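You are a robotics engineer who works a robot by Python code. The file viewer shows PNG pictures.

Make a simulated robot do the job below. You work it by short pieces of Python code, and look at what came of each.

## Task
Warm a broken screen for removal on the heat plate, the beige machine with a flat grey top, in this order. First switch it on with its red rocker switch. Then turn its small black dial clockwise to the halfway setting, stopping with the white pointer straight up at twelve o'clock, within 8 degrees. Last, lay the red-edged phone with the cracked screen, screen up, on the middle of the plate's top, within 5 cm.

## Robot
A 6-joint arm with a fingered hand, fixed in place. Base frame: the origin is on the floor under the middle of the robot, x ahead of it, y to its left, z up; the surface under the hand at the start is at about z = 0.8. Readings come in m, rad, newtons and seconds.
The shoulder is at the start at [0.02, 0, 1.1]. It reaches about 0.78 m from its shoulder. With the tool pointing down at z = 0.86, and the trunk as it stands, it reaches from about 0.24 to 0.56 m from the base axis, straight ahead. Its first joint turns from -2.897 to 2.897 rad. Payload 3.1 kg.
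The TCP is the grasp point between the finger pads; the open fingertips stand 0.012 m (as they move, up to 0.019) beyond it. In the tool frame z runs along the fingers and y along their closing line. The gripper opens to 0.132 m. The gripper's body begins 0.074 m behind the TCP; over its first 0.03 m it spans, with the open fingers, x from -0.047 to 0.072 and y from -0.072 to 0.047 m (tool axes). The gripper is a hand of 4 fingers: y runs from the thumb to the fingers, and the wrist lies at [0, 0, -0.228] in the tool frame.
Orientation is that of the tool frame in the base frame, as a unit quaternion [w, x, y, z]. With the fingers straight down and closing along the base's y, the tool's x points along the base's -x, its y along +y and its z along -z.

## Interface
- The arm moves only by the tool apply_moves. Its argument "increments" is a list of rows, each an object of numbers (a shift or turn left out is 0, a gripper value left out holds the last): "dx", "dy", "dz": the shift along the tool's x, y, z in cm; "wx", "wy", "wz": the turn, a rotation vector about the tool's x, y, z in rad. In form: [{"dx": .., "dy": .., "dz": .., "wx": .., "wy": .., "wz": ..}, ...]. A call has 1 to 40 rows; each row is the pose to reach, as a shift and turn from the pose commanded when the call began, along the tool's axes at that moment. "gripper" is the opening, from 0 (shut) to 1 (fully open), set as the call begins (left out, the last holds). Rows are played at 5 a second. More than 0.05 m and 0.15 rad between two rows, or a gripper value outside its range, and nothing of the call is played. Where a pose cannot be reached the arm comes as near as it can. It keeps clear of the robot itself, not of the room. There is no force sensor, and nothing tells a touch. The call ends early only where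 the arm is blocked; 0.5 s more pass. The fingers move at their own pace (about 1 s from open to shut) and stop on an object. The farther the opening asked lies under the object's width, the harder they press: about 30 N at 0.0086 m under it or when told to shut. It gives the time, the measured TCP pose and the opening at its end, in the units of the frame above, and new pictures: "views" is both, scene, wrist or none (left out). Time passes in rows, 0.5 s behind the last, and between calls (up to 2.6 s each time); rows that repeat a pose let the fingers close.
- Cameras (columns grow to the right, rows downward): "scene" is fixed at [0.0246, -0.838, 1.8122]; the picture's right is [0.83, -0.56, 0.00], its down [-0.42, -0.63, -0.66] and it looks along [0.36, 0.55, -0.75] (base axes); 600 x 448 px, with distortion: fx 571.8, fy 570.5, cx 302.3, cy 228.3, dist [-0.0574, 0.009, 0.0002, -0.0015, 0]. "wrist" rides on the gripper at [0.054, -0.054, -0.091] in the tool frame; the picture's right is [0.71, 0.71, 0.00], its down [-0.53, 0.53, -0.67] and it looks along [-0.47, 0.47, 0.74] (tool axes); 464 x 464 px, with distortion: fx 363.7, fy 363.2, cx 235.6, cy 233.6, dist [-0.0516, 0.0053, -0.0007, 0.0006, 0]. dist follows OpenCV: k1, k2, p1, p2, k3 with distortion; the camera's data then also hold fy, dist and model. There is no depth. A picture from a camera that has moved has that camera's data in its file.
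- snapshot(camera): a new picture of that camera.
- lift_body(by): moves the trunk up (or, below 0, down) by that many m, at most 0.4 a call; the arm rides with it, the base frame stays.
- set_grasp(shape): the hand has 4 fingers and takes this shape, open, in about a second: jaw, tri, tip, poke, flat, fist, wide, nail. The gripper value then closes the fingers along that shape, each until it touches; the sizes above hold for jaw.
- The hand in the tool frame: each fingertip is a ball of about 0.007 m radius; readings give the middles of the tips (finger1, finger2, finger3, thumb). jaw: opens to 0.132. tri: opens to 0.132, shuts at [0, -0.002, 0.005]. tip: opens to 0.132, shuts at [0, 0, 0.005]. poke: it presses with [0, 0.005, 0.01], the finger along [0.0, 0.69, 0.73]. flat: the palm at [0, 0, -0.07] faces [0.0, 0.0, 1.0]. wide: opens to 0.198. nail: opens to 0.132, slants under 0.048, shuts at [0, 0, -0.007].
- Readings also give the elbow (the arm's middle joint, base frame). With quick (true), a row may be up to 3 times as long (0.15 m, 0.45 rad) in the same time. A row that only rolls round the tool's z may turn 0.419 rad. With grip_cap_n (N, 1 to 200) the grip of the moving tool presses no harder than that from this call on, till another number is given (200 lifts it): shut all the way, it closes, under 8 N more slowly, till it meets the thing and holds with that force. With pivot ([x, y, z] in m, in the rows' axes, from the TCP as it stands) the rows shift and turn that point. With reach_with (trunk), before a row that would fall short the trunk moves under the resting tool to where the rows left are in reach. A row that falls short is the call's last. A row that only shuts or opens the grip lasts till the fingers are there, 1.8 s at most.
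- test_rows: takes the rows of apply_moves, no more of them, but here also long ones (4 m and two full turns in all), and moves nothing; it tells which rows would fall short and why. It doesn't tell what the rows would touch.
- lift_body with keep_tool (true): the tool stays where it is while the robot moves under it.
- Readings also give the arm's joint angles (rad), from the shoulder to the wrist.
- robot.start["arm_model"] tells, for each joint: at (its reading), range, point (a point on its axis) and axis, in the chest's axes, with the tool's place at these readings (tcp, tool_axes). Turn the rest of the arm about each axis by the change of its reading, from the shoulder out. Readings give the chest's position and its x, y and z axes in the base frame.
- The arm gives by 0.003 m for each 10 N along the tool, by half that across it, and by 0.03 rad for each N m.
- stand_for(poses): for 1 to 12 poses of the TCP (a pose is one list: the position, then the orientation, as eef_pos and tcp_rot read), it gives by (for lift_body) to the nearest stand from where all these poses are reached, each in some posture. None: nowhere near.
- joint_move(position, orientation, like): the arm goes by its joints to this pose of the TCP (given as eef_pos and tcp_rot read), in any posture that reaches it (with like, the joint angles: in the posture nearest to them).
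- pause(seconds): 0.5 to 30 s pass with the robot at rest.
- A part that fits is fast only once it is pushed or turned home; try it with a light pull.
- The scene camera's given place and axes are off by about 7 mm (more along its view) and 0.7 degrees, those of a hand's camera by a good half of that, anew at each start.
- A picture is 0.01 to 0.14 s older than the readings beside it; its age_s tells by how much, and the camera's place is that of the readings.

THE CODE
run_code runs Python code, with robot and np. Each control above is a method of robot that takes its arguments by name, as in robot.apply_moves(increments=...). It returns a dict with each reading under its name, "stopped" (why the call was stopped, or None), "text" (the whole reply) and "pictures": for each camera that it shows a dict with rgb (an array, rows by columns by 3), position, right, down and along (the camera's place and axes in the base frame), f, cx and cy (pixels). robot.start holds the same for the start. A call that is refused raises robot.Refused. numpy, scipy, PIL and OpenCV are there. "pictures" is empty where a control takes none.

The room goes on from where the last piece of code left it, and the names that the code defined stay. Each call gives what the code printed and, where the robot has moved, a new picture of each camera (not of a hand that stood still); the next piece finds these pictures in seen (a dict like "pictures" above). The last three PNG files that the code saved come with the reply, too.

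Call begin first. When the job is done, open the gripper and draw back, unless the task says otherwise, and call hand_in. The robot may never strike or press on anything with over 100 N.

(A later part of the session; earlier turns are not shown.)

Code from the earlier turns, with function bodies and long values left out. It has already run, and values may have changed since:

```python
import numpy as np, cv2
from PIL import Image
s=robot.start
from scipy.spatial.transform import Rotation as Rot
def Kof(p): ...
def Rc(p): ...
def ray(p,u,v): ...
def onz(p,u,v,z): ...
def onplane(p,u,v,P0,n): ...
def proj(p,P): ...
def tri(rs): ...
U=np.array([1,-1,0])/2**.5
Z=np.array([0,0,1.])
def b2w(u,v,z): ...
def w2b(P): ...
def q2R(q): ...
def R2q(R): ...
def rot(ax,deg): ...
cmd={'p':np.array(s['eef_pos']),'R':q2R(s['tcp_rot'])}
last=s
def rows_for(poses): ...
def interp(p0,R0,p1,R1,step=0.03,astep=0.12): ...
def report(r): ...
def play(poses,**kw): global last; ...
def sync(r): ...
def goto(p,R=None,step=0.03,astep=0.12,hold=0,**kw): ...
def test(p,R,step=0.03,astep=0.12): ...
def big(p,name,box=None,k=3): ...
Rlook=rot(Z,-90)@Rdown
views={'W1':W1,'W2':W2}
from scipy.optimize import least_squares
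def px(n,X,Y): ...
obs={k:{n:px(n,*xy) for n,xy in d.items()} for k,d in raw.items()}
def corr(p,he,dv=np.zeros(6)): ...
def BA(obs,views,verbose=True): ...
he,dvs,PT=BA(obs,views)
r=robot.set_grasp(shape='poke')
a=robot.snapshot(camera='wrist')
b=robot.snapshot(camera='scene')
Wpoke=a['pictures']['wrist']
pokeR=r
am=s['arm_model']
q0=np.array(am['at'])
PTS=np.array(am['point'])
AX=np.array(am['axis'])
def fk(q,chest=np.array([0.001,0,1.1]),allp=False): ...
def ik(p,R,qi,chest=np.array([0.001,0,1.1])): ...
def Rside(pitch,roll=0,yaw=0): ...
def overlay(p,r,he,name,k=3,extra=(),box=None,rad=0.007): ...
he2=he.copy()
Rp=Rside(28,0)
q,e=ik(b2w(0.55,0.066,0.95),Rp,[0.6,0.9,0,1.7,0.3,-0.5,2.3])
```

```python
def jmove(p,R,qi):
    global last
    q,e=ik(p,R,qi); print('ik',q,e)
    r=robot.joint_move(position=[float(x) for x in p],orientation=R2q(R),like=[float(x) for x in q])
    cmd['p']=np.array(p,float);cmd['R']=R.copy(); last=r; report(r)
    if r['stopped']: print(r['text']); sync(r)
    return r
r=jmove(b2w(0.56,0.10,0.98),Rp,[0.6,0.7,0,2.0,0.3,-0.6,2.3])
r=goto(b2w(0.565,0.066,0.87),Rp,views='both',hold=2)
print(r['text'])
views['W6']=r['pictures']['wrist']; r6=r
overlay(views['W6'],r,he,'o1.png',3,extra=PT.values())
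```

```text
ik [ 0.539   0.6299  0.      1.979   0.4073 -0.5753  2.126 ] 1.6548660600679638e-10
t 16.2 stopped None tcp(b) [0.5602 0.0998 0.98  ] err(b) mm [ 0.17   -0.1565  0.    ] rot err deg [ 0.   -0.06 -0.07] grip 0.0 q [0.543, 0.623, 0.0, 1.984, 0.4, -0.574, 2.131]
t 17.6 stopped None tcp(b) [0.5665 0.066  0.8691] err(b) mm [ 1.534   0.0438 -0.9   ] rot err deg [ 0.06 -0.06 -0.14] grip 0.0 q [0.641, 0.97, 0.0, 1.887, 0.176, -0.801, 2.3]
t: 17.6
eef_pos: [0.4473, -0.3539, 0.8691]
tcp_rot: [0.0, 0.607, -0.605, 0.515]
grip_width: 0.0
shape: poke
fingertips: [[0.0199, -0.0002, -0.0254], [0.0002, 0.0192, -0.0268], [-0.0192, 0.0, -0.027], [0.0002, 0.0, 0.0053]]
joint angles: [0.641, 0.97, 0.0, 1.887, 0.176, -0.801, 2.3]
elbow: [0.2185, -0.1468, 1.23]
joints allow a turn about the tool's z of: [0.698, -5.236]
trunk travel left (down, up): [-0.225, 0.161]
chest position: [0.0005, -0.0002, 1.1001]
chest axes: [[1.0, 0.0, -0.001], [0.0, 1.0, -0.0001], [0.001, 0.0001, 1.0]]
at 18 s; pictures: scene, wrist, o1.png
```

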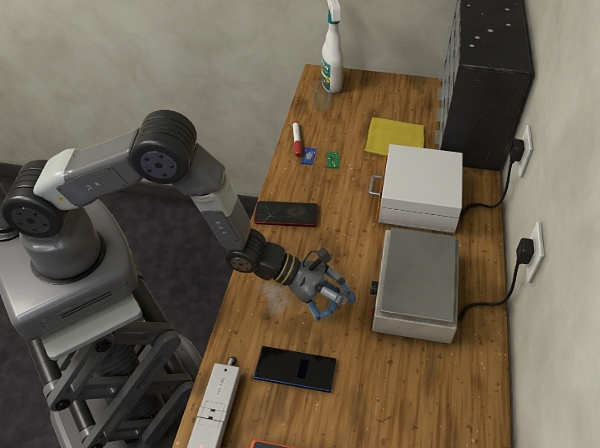

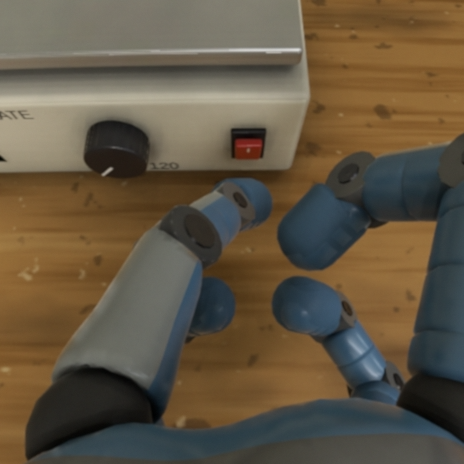

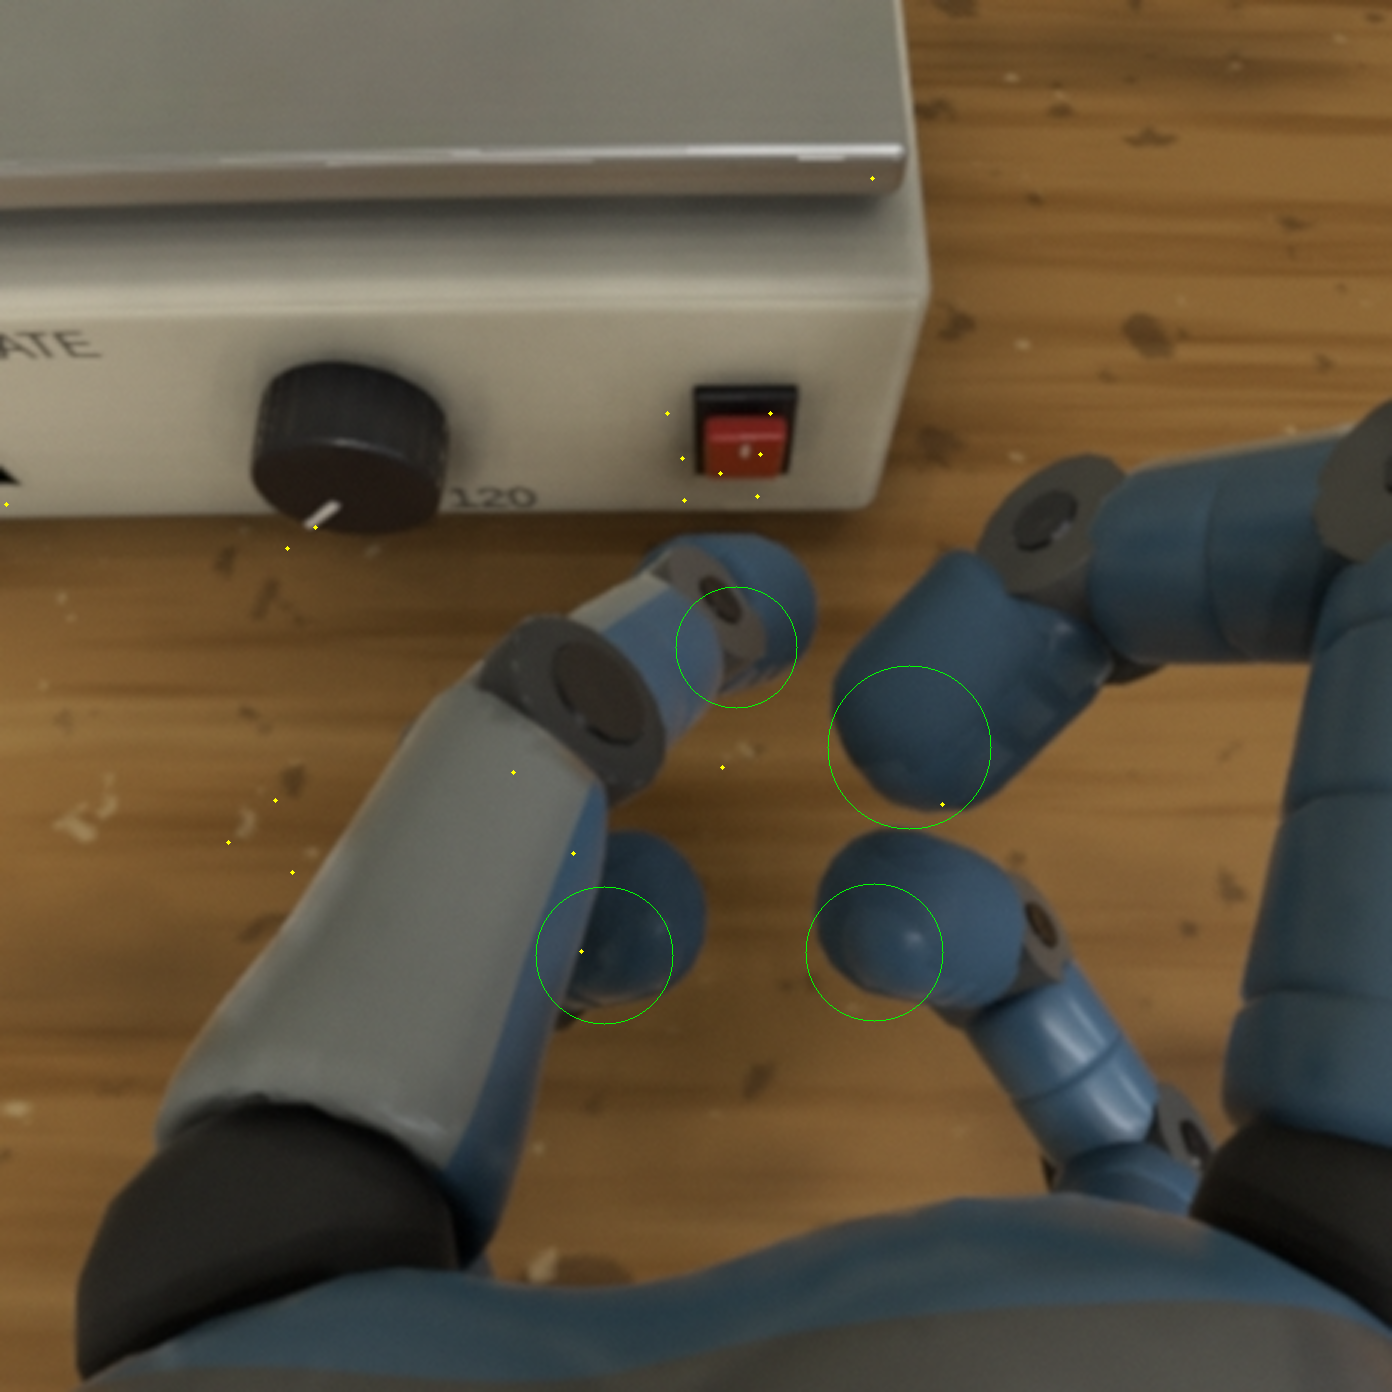

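```python
add={'I':(745,451),'pin':(337,506),'pout':(308,526),'dBR':(20,484),'topFR':(903,149),'t3':(246,822),'t4':(292,780),'t2':(311,852),'t6':(745,750),'bzTL':(694,387),'bzTR':(798,387),'redBL':(708,477),'redBR':(781,477),'redTL':(705,435),'redTR':(786,435)}
for k,xy in add.items(): obs[k]['W6']=px('W6',*xy)
he,dvs,PT=BA(obs,views)
r=goto(b2w(0.585,0.066,0.842),Rp,views='both',hold=2)
print(r['fingertips'])
views['W7']=r['pictures']['wrist']; r7=r
overlay(views['W7'],r,he,'o1.png',3,extra=PT.values())
big(r['pictures']['scene'],'b.png',(260,240,420,360),7)
```

```text
he [-5.4927  1.1903 -0.1043] [-0.1633  0.0099 -0.0303] sd [0.6213 0.927  1.4718] [0.1828 0.1662 0.2477] rms 0.6063869363231192
[[-0.1038 -0.0314  0.0613  0.1588 -0.1821 -1.0305]
 [-0.0608  0.0642  0.3567 -1.7055  0.2107  0.2466]
 [ 0.7523 -0.2103  0.0275 -0.6772 -1.1586  0.8178]
 [ 0.0857  0.2951 -0.9556  0.992   0.5917  1.4347]
 [-0.6401 -0.2221  0.1246  0.3437  0.874  -1.7716]
 [ 0.0554  0.1131 -0.057   0.0133  0.2614  0.5082]]
I [0.6179 0.0684 0.8328] [0.6142 0.0656 0.8373] [0.7882 0.8325 1.0753]
pin [0.61   0.1324 0.8298] [0.6063 0.128  0.8347] [0.8697 0.739  1.1052]
pout [0.61   0.1394 0.8229] [0.6064 0.1347 0.8279] [0.8502 0.7309 1.1129]
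dBR [0.6242 0.1968 0.8131] [0.6204 0.1908 0.8183] [1.0595 0.7836 1.2241]
dTR [0.6184 0.1961 0.8384] [0.6204 0.191  0.8392] [1.1321 0.8288 1.2163]
dBL [0.6197 0.2561 0.8161] [0.621  0.2506 0.8176] [1.5181 0.9566 1.5279]
dTL [0.6188 0.2554 0.8376] [0.6201 0.25   0.8391] [1.4531 0.948  1.4359]
topFR [0.6369 0.0489 0.8734] [0.634  0.0466 0.876 ] [0.8739 0.9849 1.0505]
topBR [0.7736 0.0523 0.8737] [0.7737 0.0471 0.8758] [1.8967 2.2507 1.2631]
t1 [0.5461 0.0935 0.797 ] [0.5468 0.0883 0.7986] [0.7792 0.8143 1.1809]
t2 [0.5644 0.1422 0.7909] [0.5599 0.1381 0.7993] [0.7789 0.7705 1.1684]
t3 [0.5673 0.1548 0.7939] [0.565  0.1501 0.799 ] [0.8203 0.7721 1.1915]
t4 [0.5751 0.1474 0.7938] [0.5725 0.1428 0.799 ] [0.8177 0.7607 1.1857]
t5 [0.5766 0.1069 0.7981] [0.5775 0.1013 0.7995] [0.7964 0.7866 1.1934]
t6 [0.5821 0.0671 0.7929] [0.5784 0.0647 0.7991] [0.7646 0.8066 1.169 ]
t7 [0.5626 0.0957 0.7976] [0.5633 0.0901 0.7992] [0.7663 0.7886 1.1703]
t8 [0.5722 0.0318 0.7976] [0.5716 0.0268 0.8002] [0.8111 0.9556 1.2287]
bzTL [0.6247 0.0764 0.8395] [0.621  0.0734 0.8438] [0.8166 0.8419 1.0724]
bzTR [0.6244 0.0606 0.8399] [0.6208 0.0579 0.844 ] [0.8186 0.8987 1.0895]
redBL [0.6215 0.074  0.8191] [0.6177 0.0712 0.824 ] [0.8045 0.8601 1.129 ]
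redBR [0.622  0.0616 0.8188] [0.6181 0.0591 0.8237] [0.811  0.8814 1.1349]
redTL [0.6196 0.0739 0.8357] [0.615  0.0714 0.8402] [0.7979 0.8361 1.0818]
redTR [0.6201 0.0616 0.8355] [0.6154 0.0595 0.84  ] [0.8161 0.9242 1.1042]
t 18.5 stopped None tcp(b) [0.5851 0.0652 0.8418] err(b) mm [ 0.0602 -0.8048 -0.2   ] rot err deg [-0.26  0.01 -0.12] grip 0.0 q [0.649, 1.091, 0.0, 1.744, 0.171, -0.777, 2.297]
[[0.0199, -0.0002, -0.0254], [0.0002, 0.0192, -0.0268], [-0.0192, 0.0, -0.027], [0.0002, 0.0, 0.0053]]
at 18 s; pictures: scene, wrist, o1.png, b.png
```

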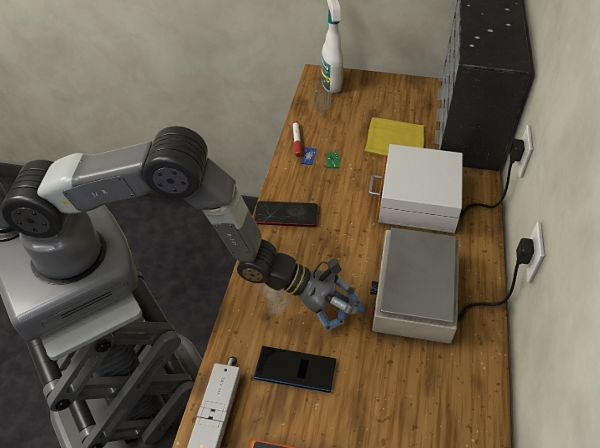

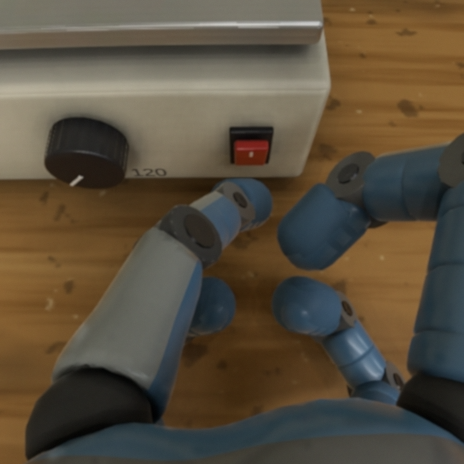

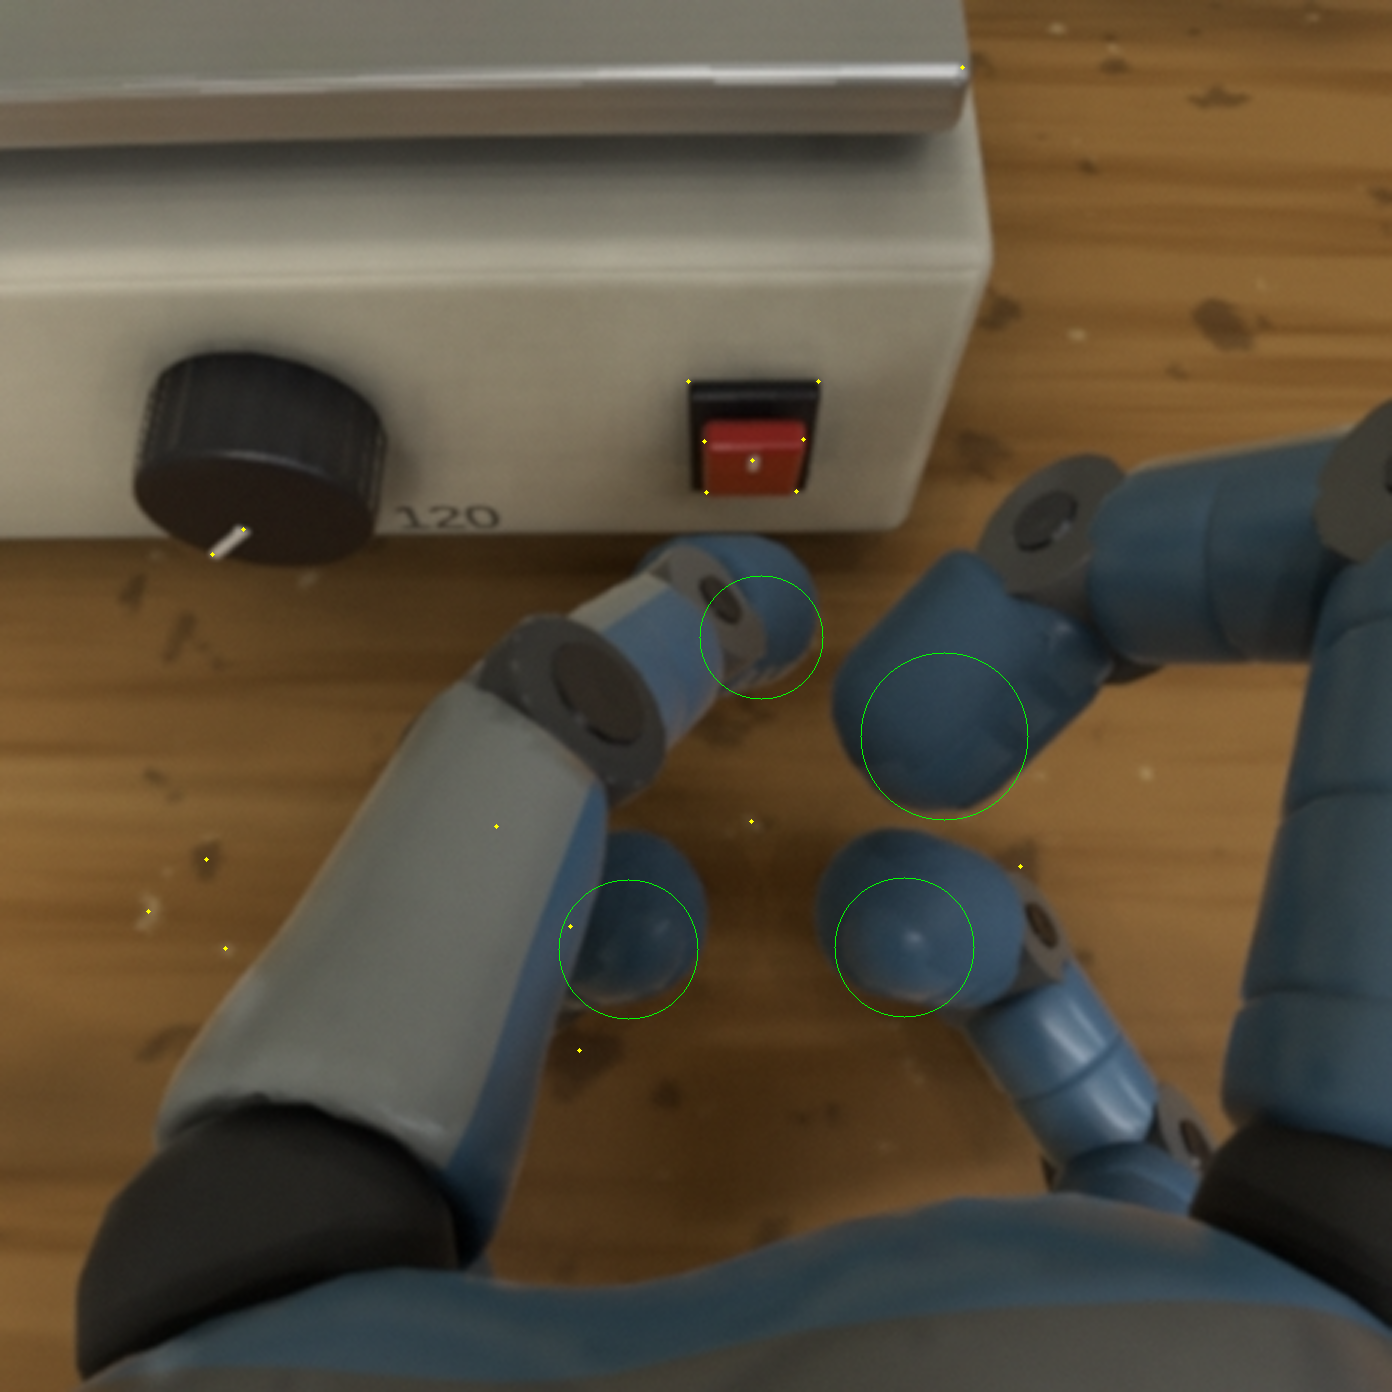

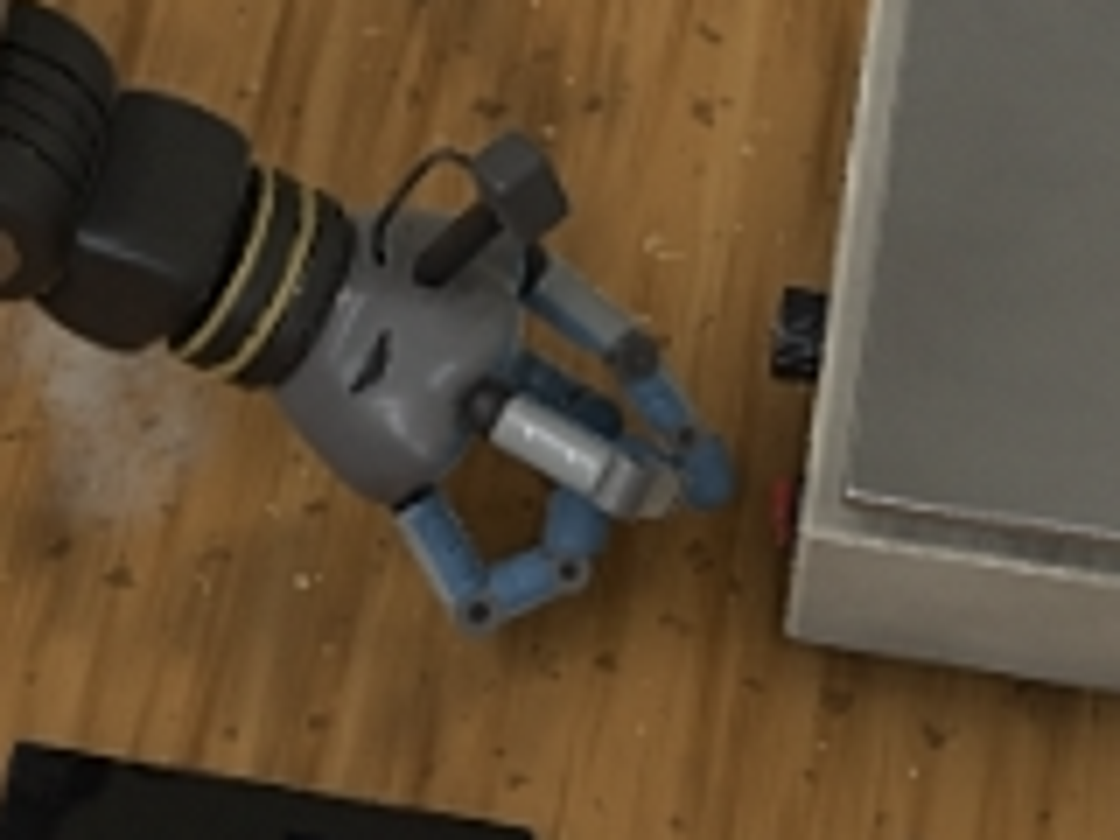

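```python
r=goto(b2w(0.598,0.066,0.841),Rp,step=0.004,views='wrist',hold=1); A=r['pictures']['wrist']; print(r['fingertips'][3])
r=goto(b2w(0.603,0.066,0.841),Rp,step=0.001,views='both',hold=1); print(r['fingertips'][3])
def strip(ps,box,name,k=5):
    im=np.concatenate([p['rgb'][box[1]:box[3],box[0]:box[2]] for p in ps],1)
    Image.fromarray(im).resize((im.shape[1]*k,im.shape[0]*k),Image.BICUBIC).save(name)
strip([A,r['pictures']['wrist']],(190,130,320,250),'a.png',6)
big(r['pictures']['scene'],'b.png',(330,270,410,340),12)
```

```text
t 19.6 stopped None tcp(b) [0.5967 0.0668 0.8412] err(b) mm [-1.2726  0.8216  0.2   ] rot err deg [-0.26  0.01 -0.12] grip 0.0 q [0.651, 1.114, 0.0, 1.679, 0.175, -0.737, 2.286]
[0.0002, 0.0, 0.0053]
t 21.1 stopped None tcp(b) [0.6024 0.065  0.84  ] err(b) mm [-0.6157 -1.0169 -1.    ] rot err deg [-0.14 -0.06 -0.13] grip 0.0 q [0.656, 1.121, 0.0, 1.658, 0.173, -0.721, 2.285]
[-0.0003, 0.0013, 0.0037]
at 21 s; pictures: scene, wrist, a.png, b.png
```

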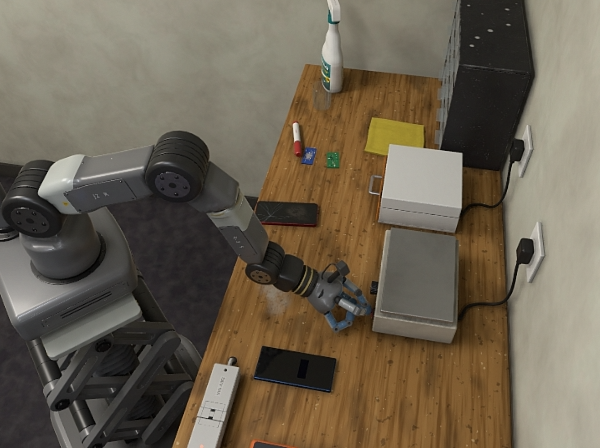

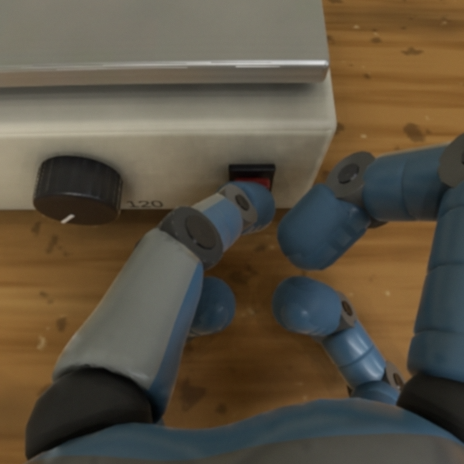

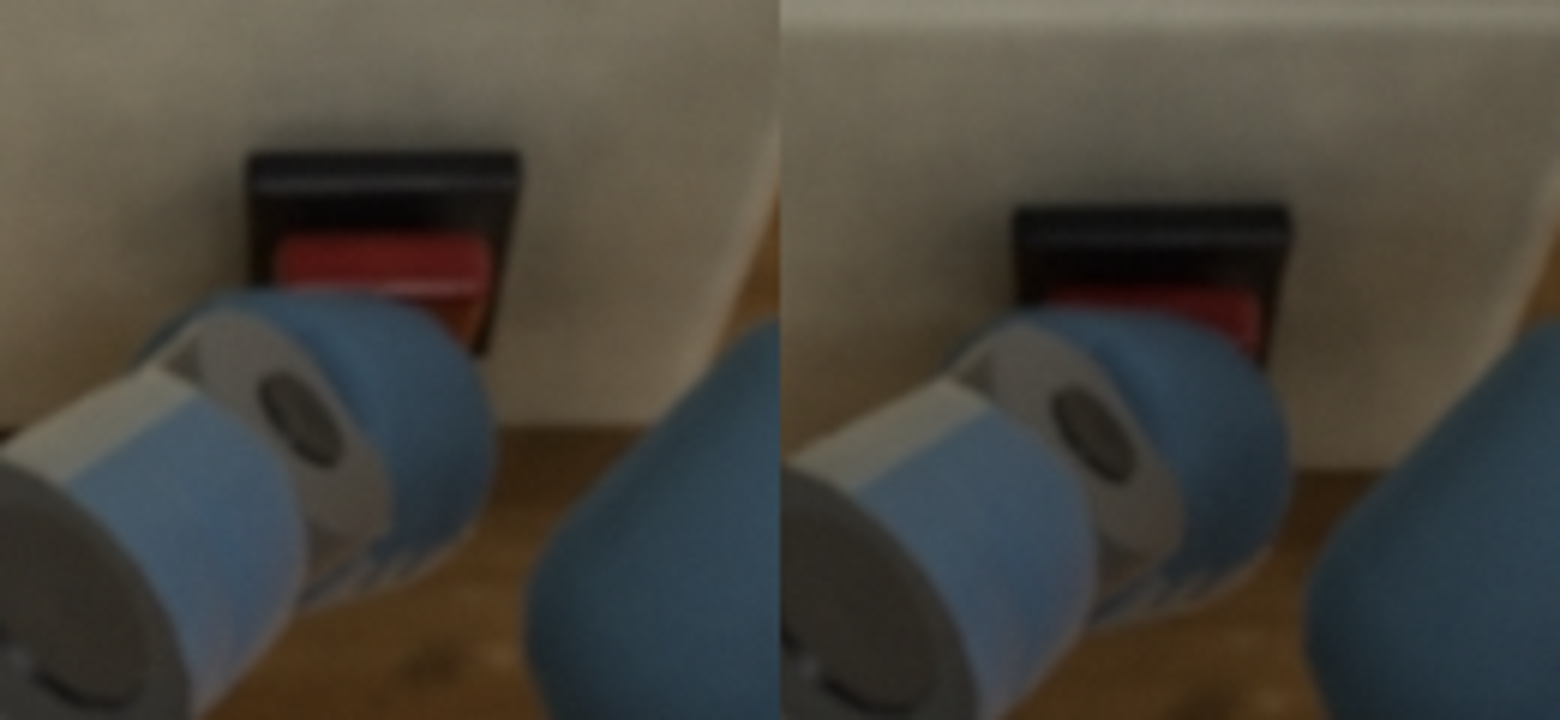

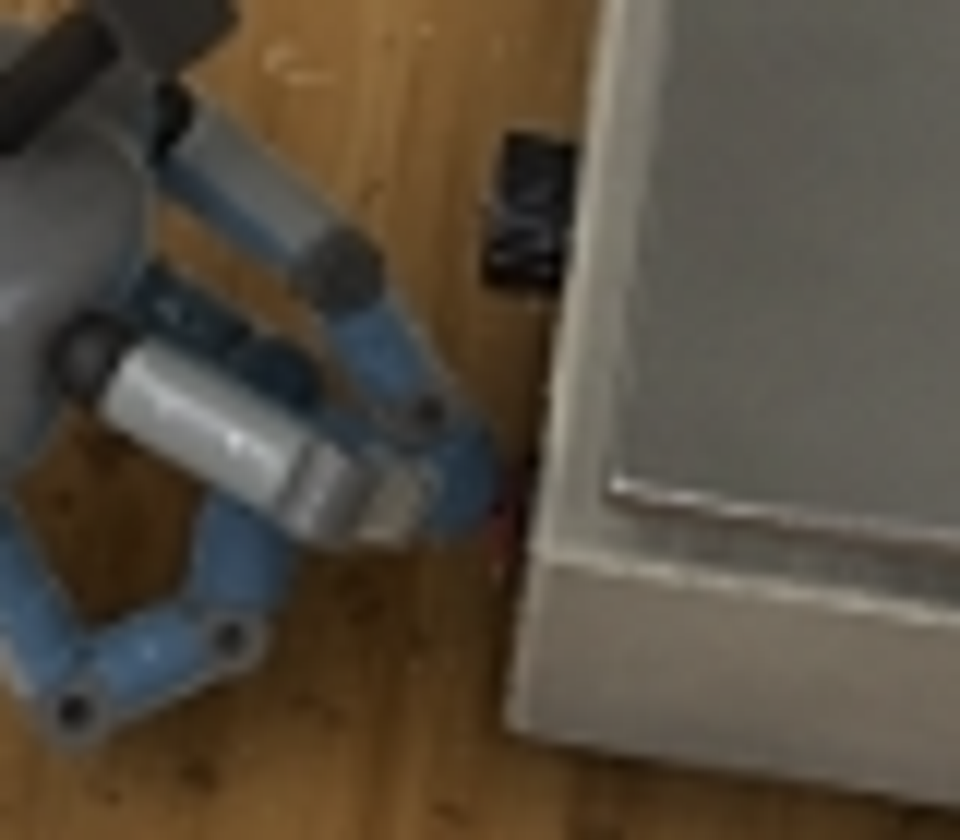

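```python
A=r['pictures']['wrist']
r=goto(b2w(0.606,0.067,0.8425),Rp,step=0.001,views='both',hold=1); print(r['fingertips'][3], w2b(np.array(r['eef_pos'])+q2R(r['tcp_rot'])@np.array(r['fingertips'][3])))
strip([A,r['pictures']['wrist']],(190,130,320,250),'a.png',6)
big(r['pictures']['scene'],'b.png',(330,270,410,340),12)
```

```text
t 22.6 stopped None tcp(b) [0.6034 0.0657 0.8426] err(b) mm [-2.6258 -1.3098  0.1   ] rot err deg [-0.14 -0.06 -0.13] grip 0.0 q [0.654, 1.121, 0.0, 1.648, 0.18, -0.709, 2.281]
[0.0, 0.002, 0.0045] [0.6067 0.0643 0.8392]
at 23 s; pictures: scene, wrist, a.png, b.png
```

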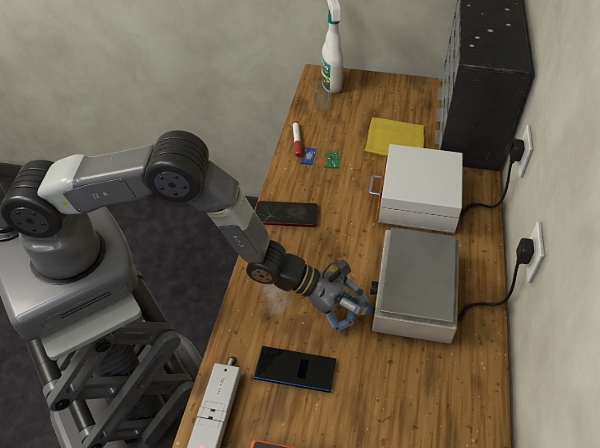

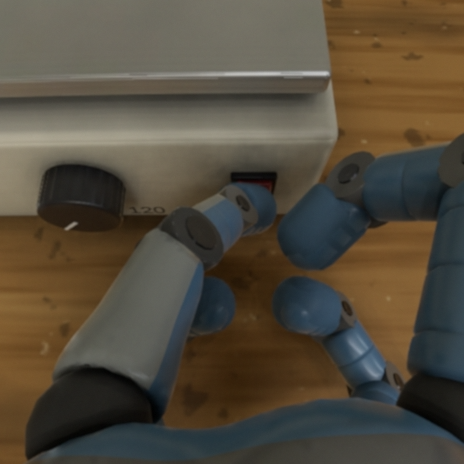

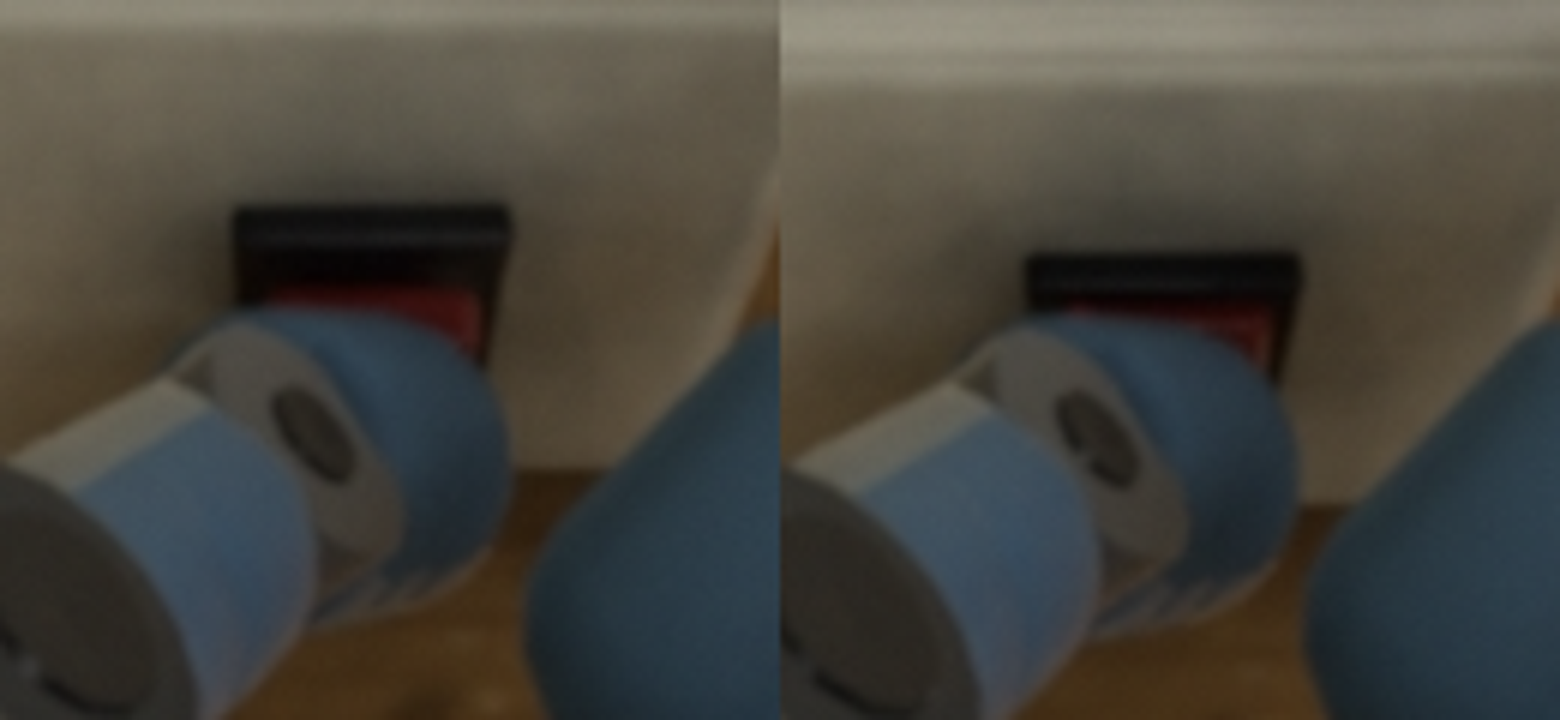

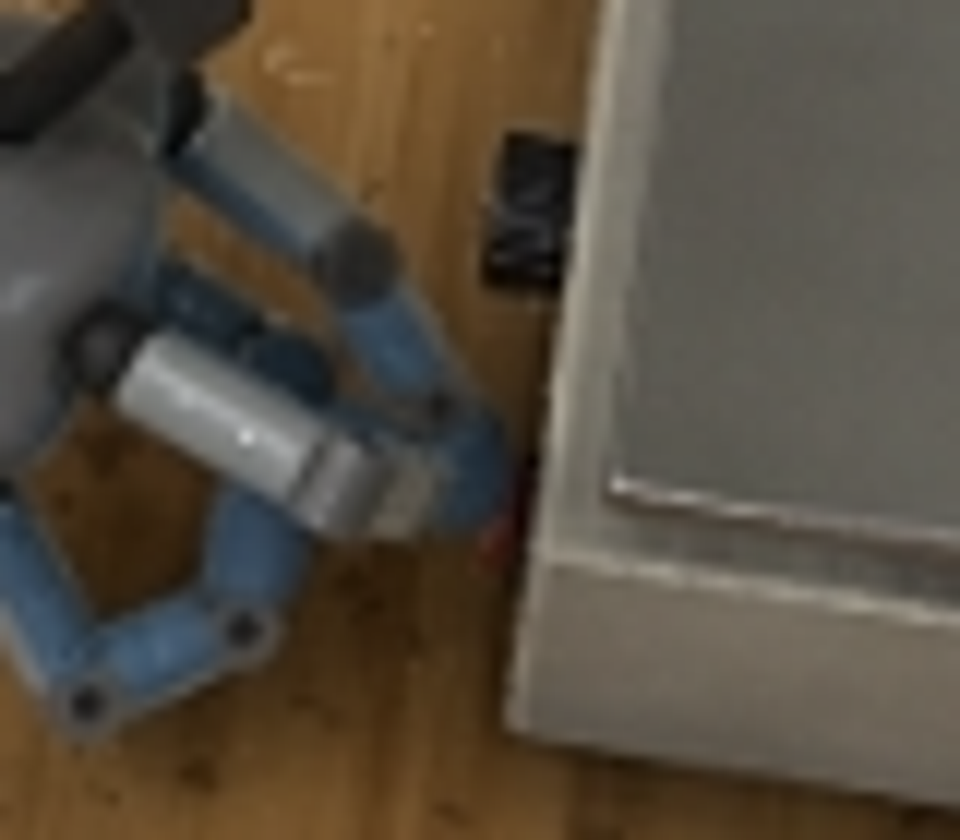

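```python
r=goto(b2w(0.585,0.066,0.8425),Rp,step=0.005,views='wrist',hold=1); A=r['pictures']['wrist']
strip([views['W7'],A],(190,100,320,220),'a.png',6)
r=goto(b2w(0.54,0.125,0.87),Rp,views='both',hold=2)
big(r['pictures']['wrist'],'b.png',(0,0,464,240),3)
```

```text
t 23.9 stopped None tcp(b) [0.585  0.065  0.8427] err(b) mm [-0.0106 -1.0169  0.2   ] rot err deg [-0.07 -0.12 -0.07] grip 0.0 q [0.651, 1.086, 0.0, 1.747, 0.169, -0.777, 2.297]
t 25.1 stopped None tcp(b) [0.5387 0.126  0.8702] err(b) mm [-1.3261  1.0064  0.2   ] rot err deg [-0.07 -0.12 -0.07] grip 0.0 q [0.456, 0.953, 0.0, 1.946, 0.389, -0.853, 2.25]
at 25 s; pictures: scene, wrist, a.png, b.png
```

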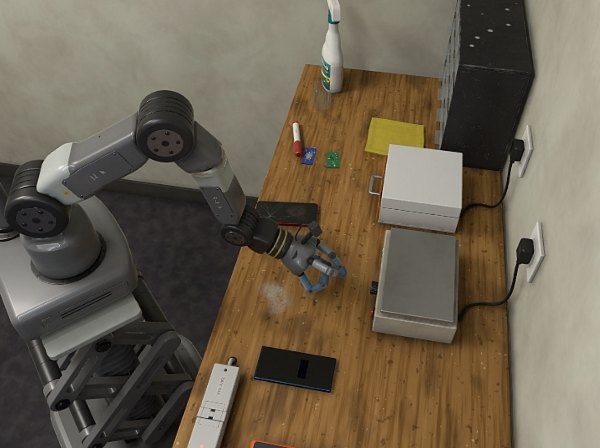

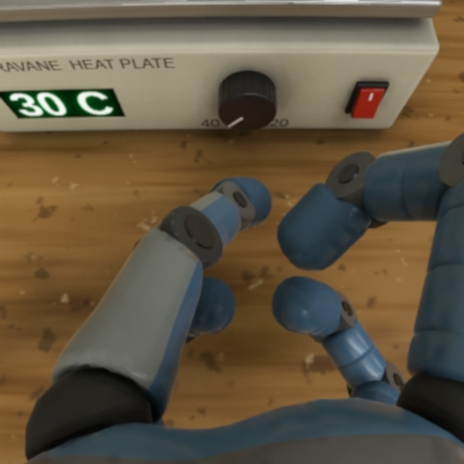

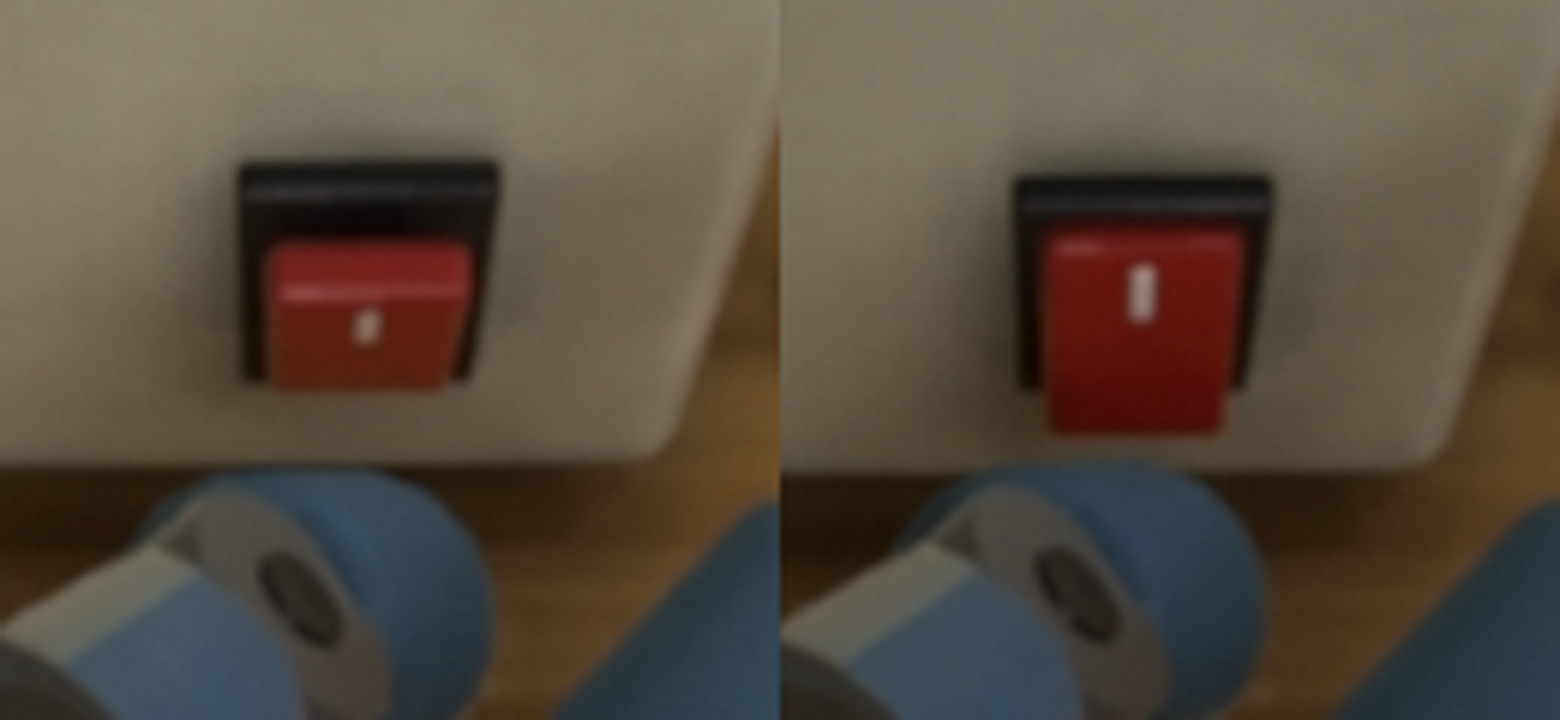

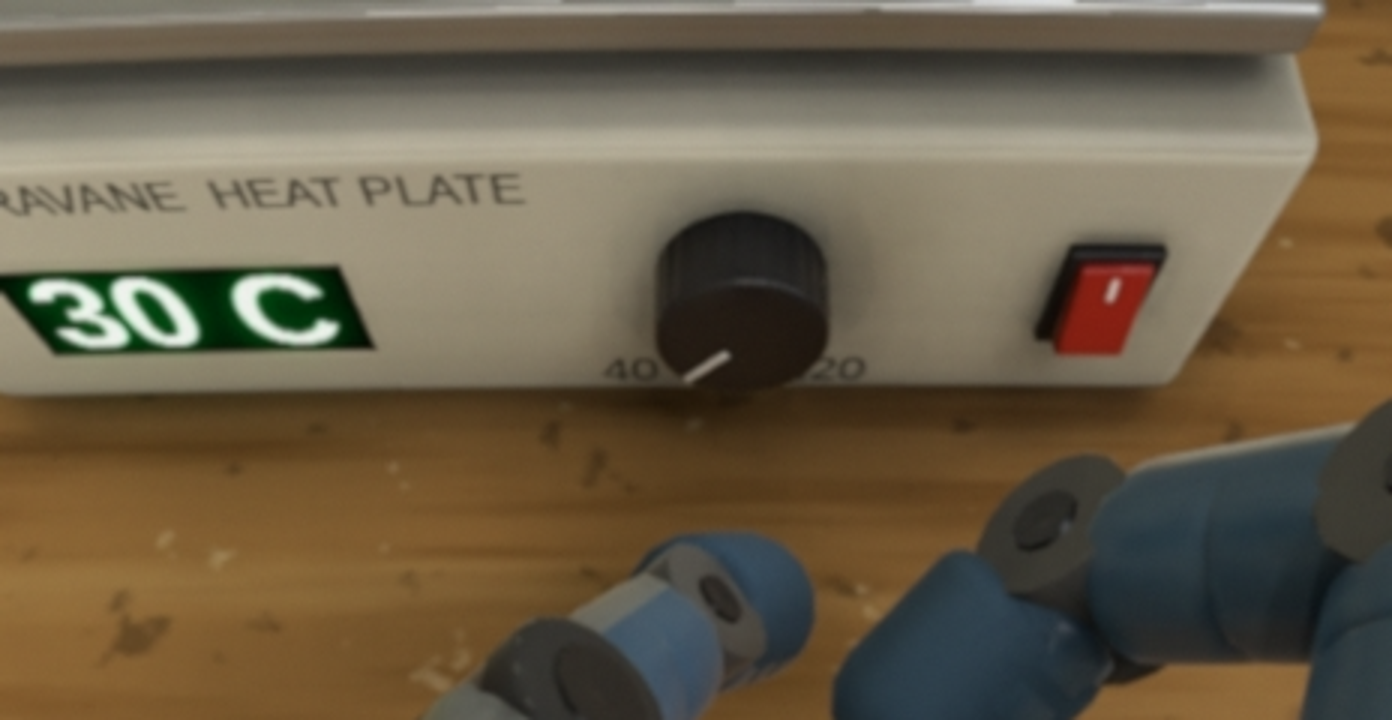

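```python
views['W8']=r['pictures']['wrist']
add={'pin':(728,354),'pout':(686,380),'dBR':(375,348),'dTR':(340,266),'dBL':(55,354),'topFR':(1322,5),'t3':(165,541),'t4':(234,468),'t1':(137,630)}
add.pop('t1');add.pop('t3');add.pop('t4')
add.update({'bzTL':(1072,245),'bzTR':(1168,245)})
for k,xy in add.items(): obs[k]['W8']=px('W8',*xy)
he,dvs,PT=BA(obs,views,False); print(he)
for k in ['pin','pout','bzTL','dBR','t1','t4']: print(k,w2b(PT[k]))
for n,pts in {'W3':[(724,510),(800,433),(871,487),(790,558)],'W4':[(812,520),(868,471),(934,545),(875,597)],'W5':[(807,485),(885,418),(964,490),(885,558)],'W6':[(252,468),(345,442),(440,495),(360,533)],'W8':[(657,325),(742,283),(829,325),(745,390)]}.items():
    p=corr(views[n],he,dvs[n]); Q=np.array([w2b(onplane(p,*px(n,*xy),b2w(0.6064,0,0),U))[1:] for xy in pts])
    so=least_squares(lambda x:np.linalg.norm(Q-x[:2],axis=1)-x[2],[0.125,0.838,0.014]); print(n,so.x)
r=goto(b2w(0.53,0.125,0.94),Rp,views='none')
r=robot.set_grasp(shape='jaw')
for g in [0.36,0.2,0.32]:
    r=goto(cmd['p'],gripper=g,hold=4,views='both'); print(g,r['grip_width'],r['fingertips'])
big(r['pictures']['scene'],'b.png',(210,170,370,300),7)
```

```text
[-0.0056  0.0012 -0.0007 -0.0012  0.0014 -0.0019]
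pin [0.6061 0.1281 0.8342]
pout [0.6061 0.1349 0.8274]
bzTL [0.6209 0.0734 0.8434]
dBR [0.6202 0.1913 0.8176]
t1 [0.5464 0.0882 0.7981]
t4 [0.5721 0.143  0.7984]
W3 [0.127  0.837  0.0136]
W4 [0.1249 0.8377 0.0139]
W5 [0.1255 0.8373 0.0137]
W6 [0.1253 0.8379 0.0136]
W8 [0.1259 0.8373 0.0134]
t 26.3 stopped None tcp(b) [0.5275 0.1243 0.9379] err(b) mm [-2.4983 -0.6906 -2.1   ] rot err deg [-0.07 -0.12 -0.07] grip 0.0 q [0.449, 0.703, 0.0, 2.075, 0.443, -0.745, 2.182]
t 30.0 stopped None tcp(b) [0.5274 0.1228 0.9398] err(b) mm [-2.6398 -2.2463 -0.2   ] rot err deg [-0.07 -0.12 -0.07] grip 0.0465 q [0.449, 0.7, 0.0, 2.079, 0.443, -0.744, 2.182]
0.36 0.0465 [[0.0308, -0.0002, 0.0045], [-0.0004, 0.03, 0.0056], [-0.0298, -0.0004, 0.0047], [-0.0003, -0.0303, 0.0049]]
t 31.8 stopped None tcp(b) [0.5273 0.1228 0.9398] err(b) mm [-2.7105 -2.1756 -0.2   ] rot err deg [-0.07 -0.12 -0.07] grip 0.0266 q [0.449, 0.7, 0.0, 2.079, 0.443, -0.744, 2.182]
0.2 0.0266 [[0.0188, 0.0002, 0.0049], [-0.0006, 0.0193, 0.0056], [-0.0206, 0.0006, 0.005], [0.0005, -0.02, 0.0053]]
t 33.4 stopped None tcp(b) [0.5274 0.1228 0.9398] err(b) mm [-2.6398 -2.2463 -0.2   ] rot err deg [-0.07 -0.12 -0.07] grip 0.0425 q [0.449, 0.7, 0.0, 2.079, 0.443, -0.744, 2.182]
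0.32 0.0425 [[0.0281, -0.0001, 0.0052], [-0.0004, 0.0283, 0.0051], [-0.0271, 0.0008, 0.0052], [-0.0004, -0.0281, 0.0051]]
at 33 s; pictures: scene, wrist, b.png
```

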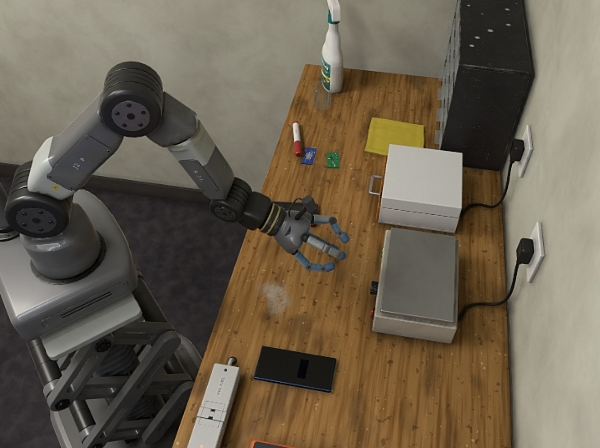

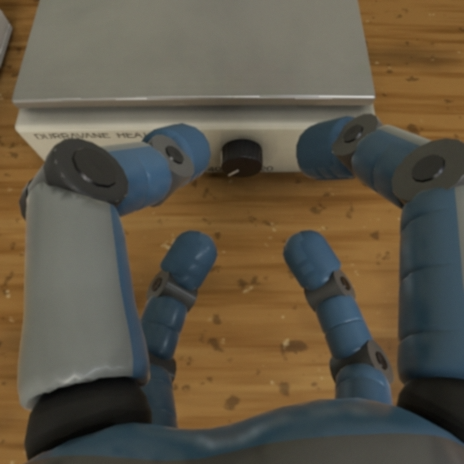

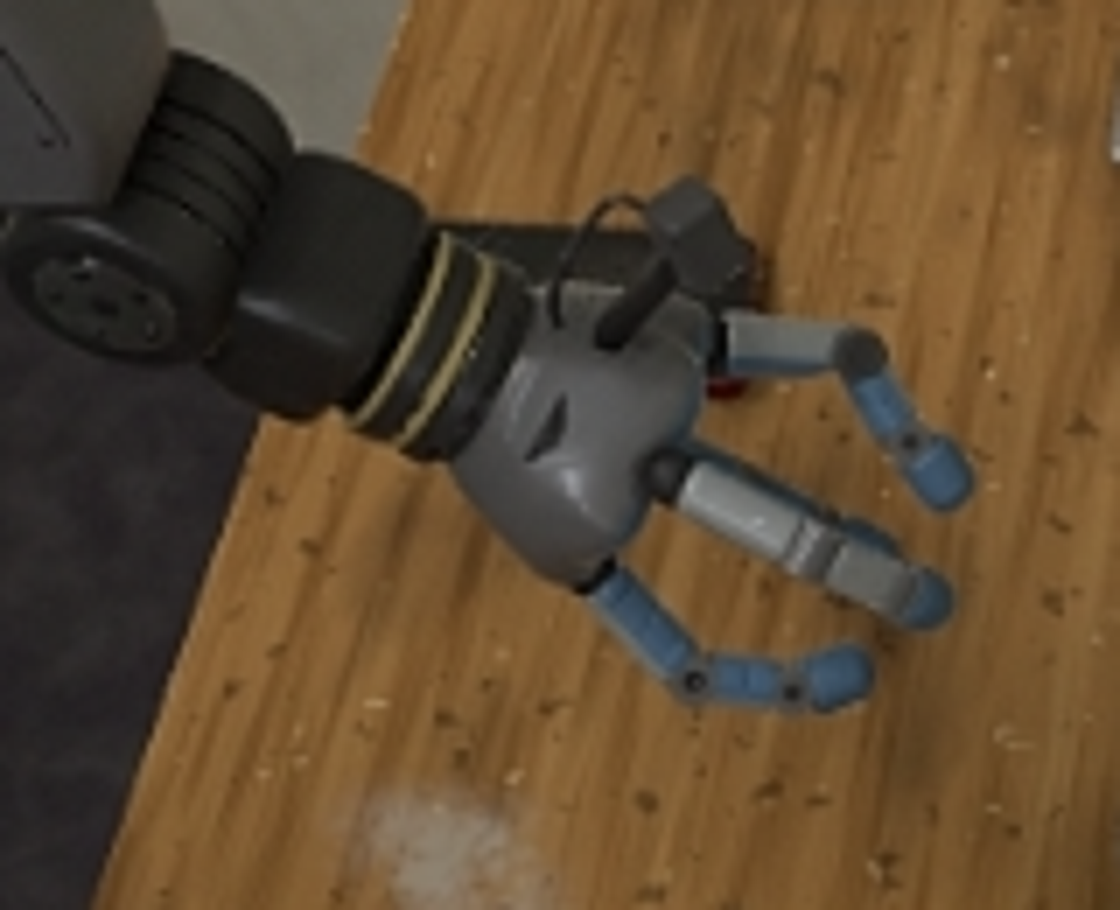

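```python
def tool_ray(p,r,u,v):
    o,d=ray(corr(p,he),u,v); R=q2R(r['tcp_rot']); return R.T@(o-np.array(r['eef_pos'])),R.T@d
Wj=r['pictures']['wrist']; rj=r
for nm,uv in dict(PIP=(97,168),DIP=(174,154)).items():
    o,d=tool_ray(Wj,rj,*uv); print('thumb',nm,o+d*(0.007-o[0])/d[0])
for nm,uv in dict(PIP=(430,168),DIP=(354,134)).items():
    o,d=tool_ray(Wj,rj,*uv); print('f1',nm,o+d*(-0.007-o[1])/d[1])
r=robot.set_grasp(shape='tip'); print(r['fingertips'])
r=goto(cmd['p'],gripper=0.32,hold=4,views='both'); print(r['grip_width'],r['fingertips'])
Wt=r['pictures']['wrist']; rt=r
big(r['pictures']['scene'],'b.png',(210,170,370,300),7)
big(Wt,'a.png',None,3)
```

```text
thumb PIP [ 0.007  -0.0533 -0.0384]
thumb DIP [ 0.007  -0.0398 -0.0169]
f1 PIP [ 0.0478 -0.007  -0.0318]
f1 DIP [ 0.0383 -0.007  -0.0043]
[[0.0884, -0.0004, -0.0034], [0.0002, 0.0715, 0.0063], [-0.0923, -0.0002, -0.0057], [0.0007, -0.0711, 0.0051]]
t 37.1 stopped None tcp(b) [0.5274 0.1228 0.9398] err(b) mm [-2.6398 -2.2463 -0.2   ] rot err deg [-0.07 -0.12 -0.07] grip 0.0418 q [0.449, 0.7, 0.0, 2.079, 0.443, -0.744, 2.182]
0.0418 [[0.0965, -0.0009, -0.0102], [0.0008, 0.0285, 0.005], [-0.0939, -0.0007, -0.0078], [0.0, -0.0276, 0.0064]]
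at 37 s; pictures: scene, wrist, b.png, a.png
```

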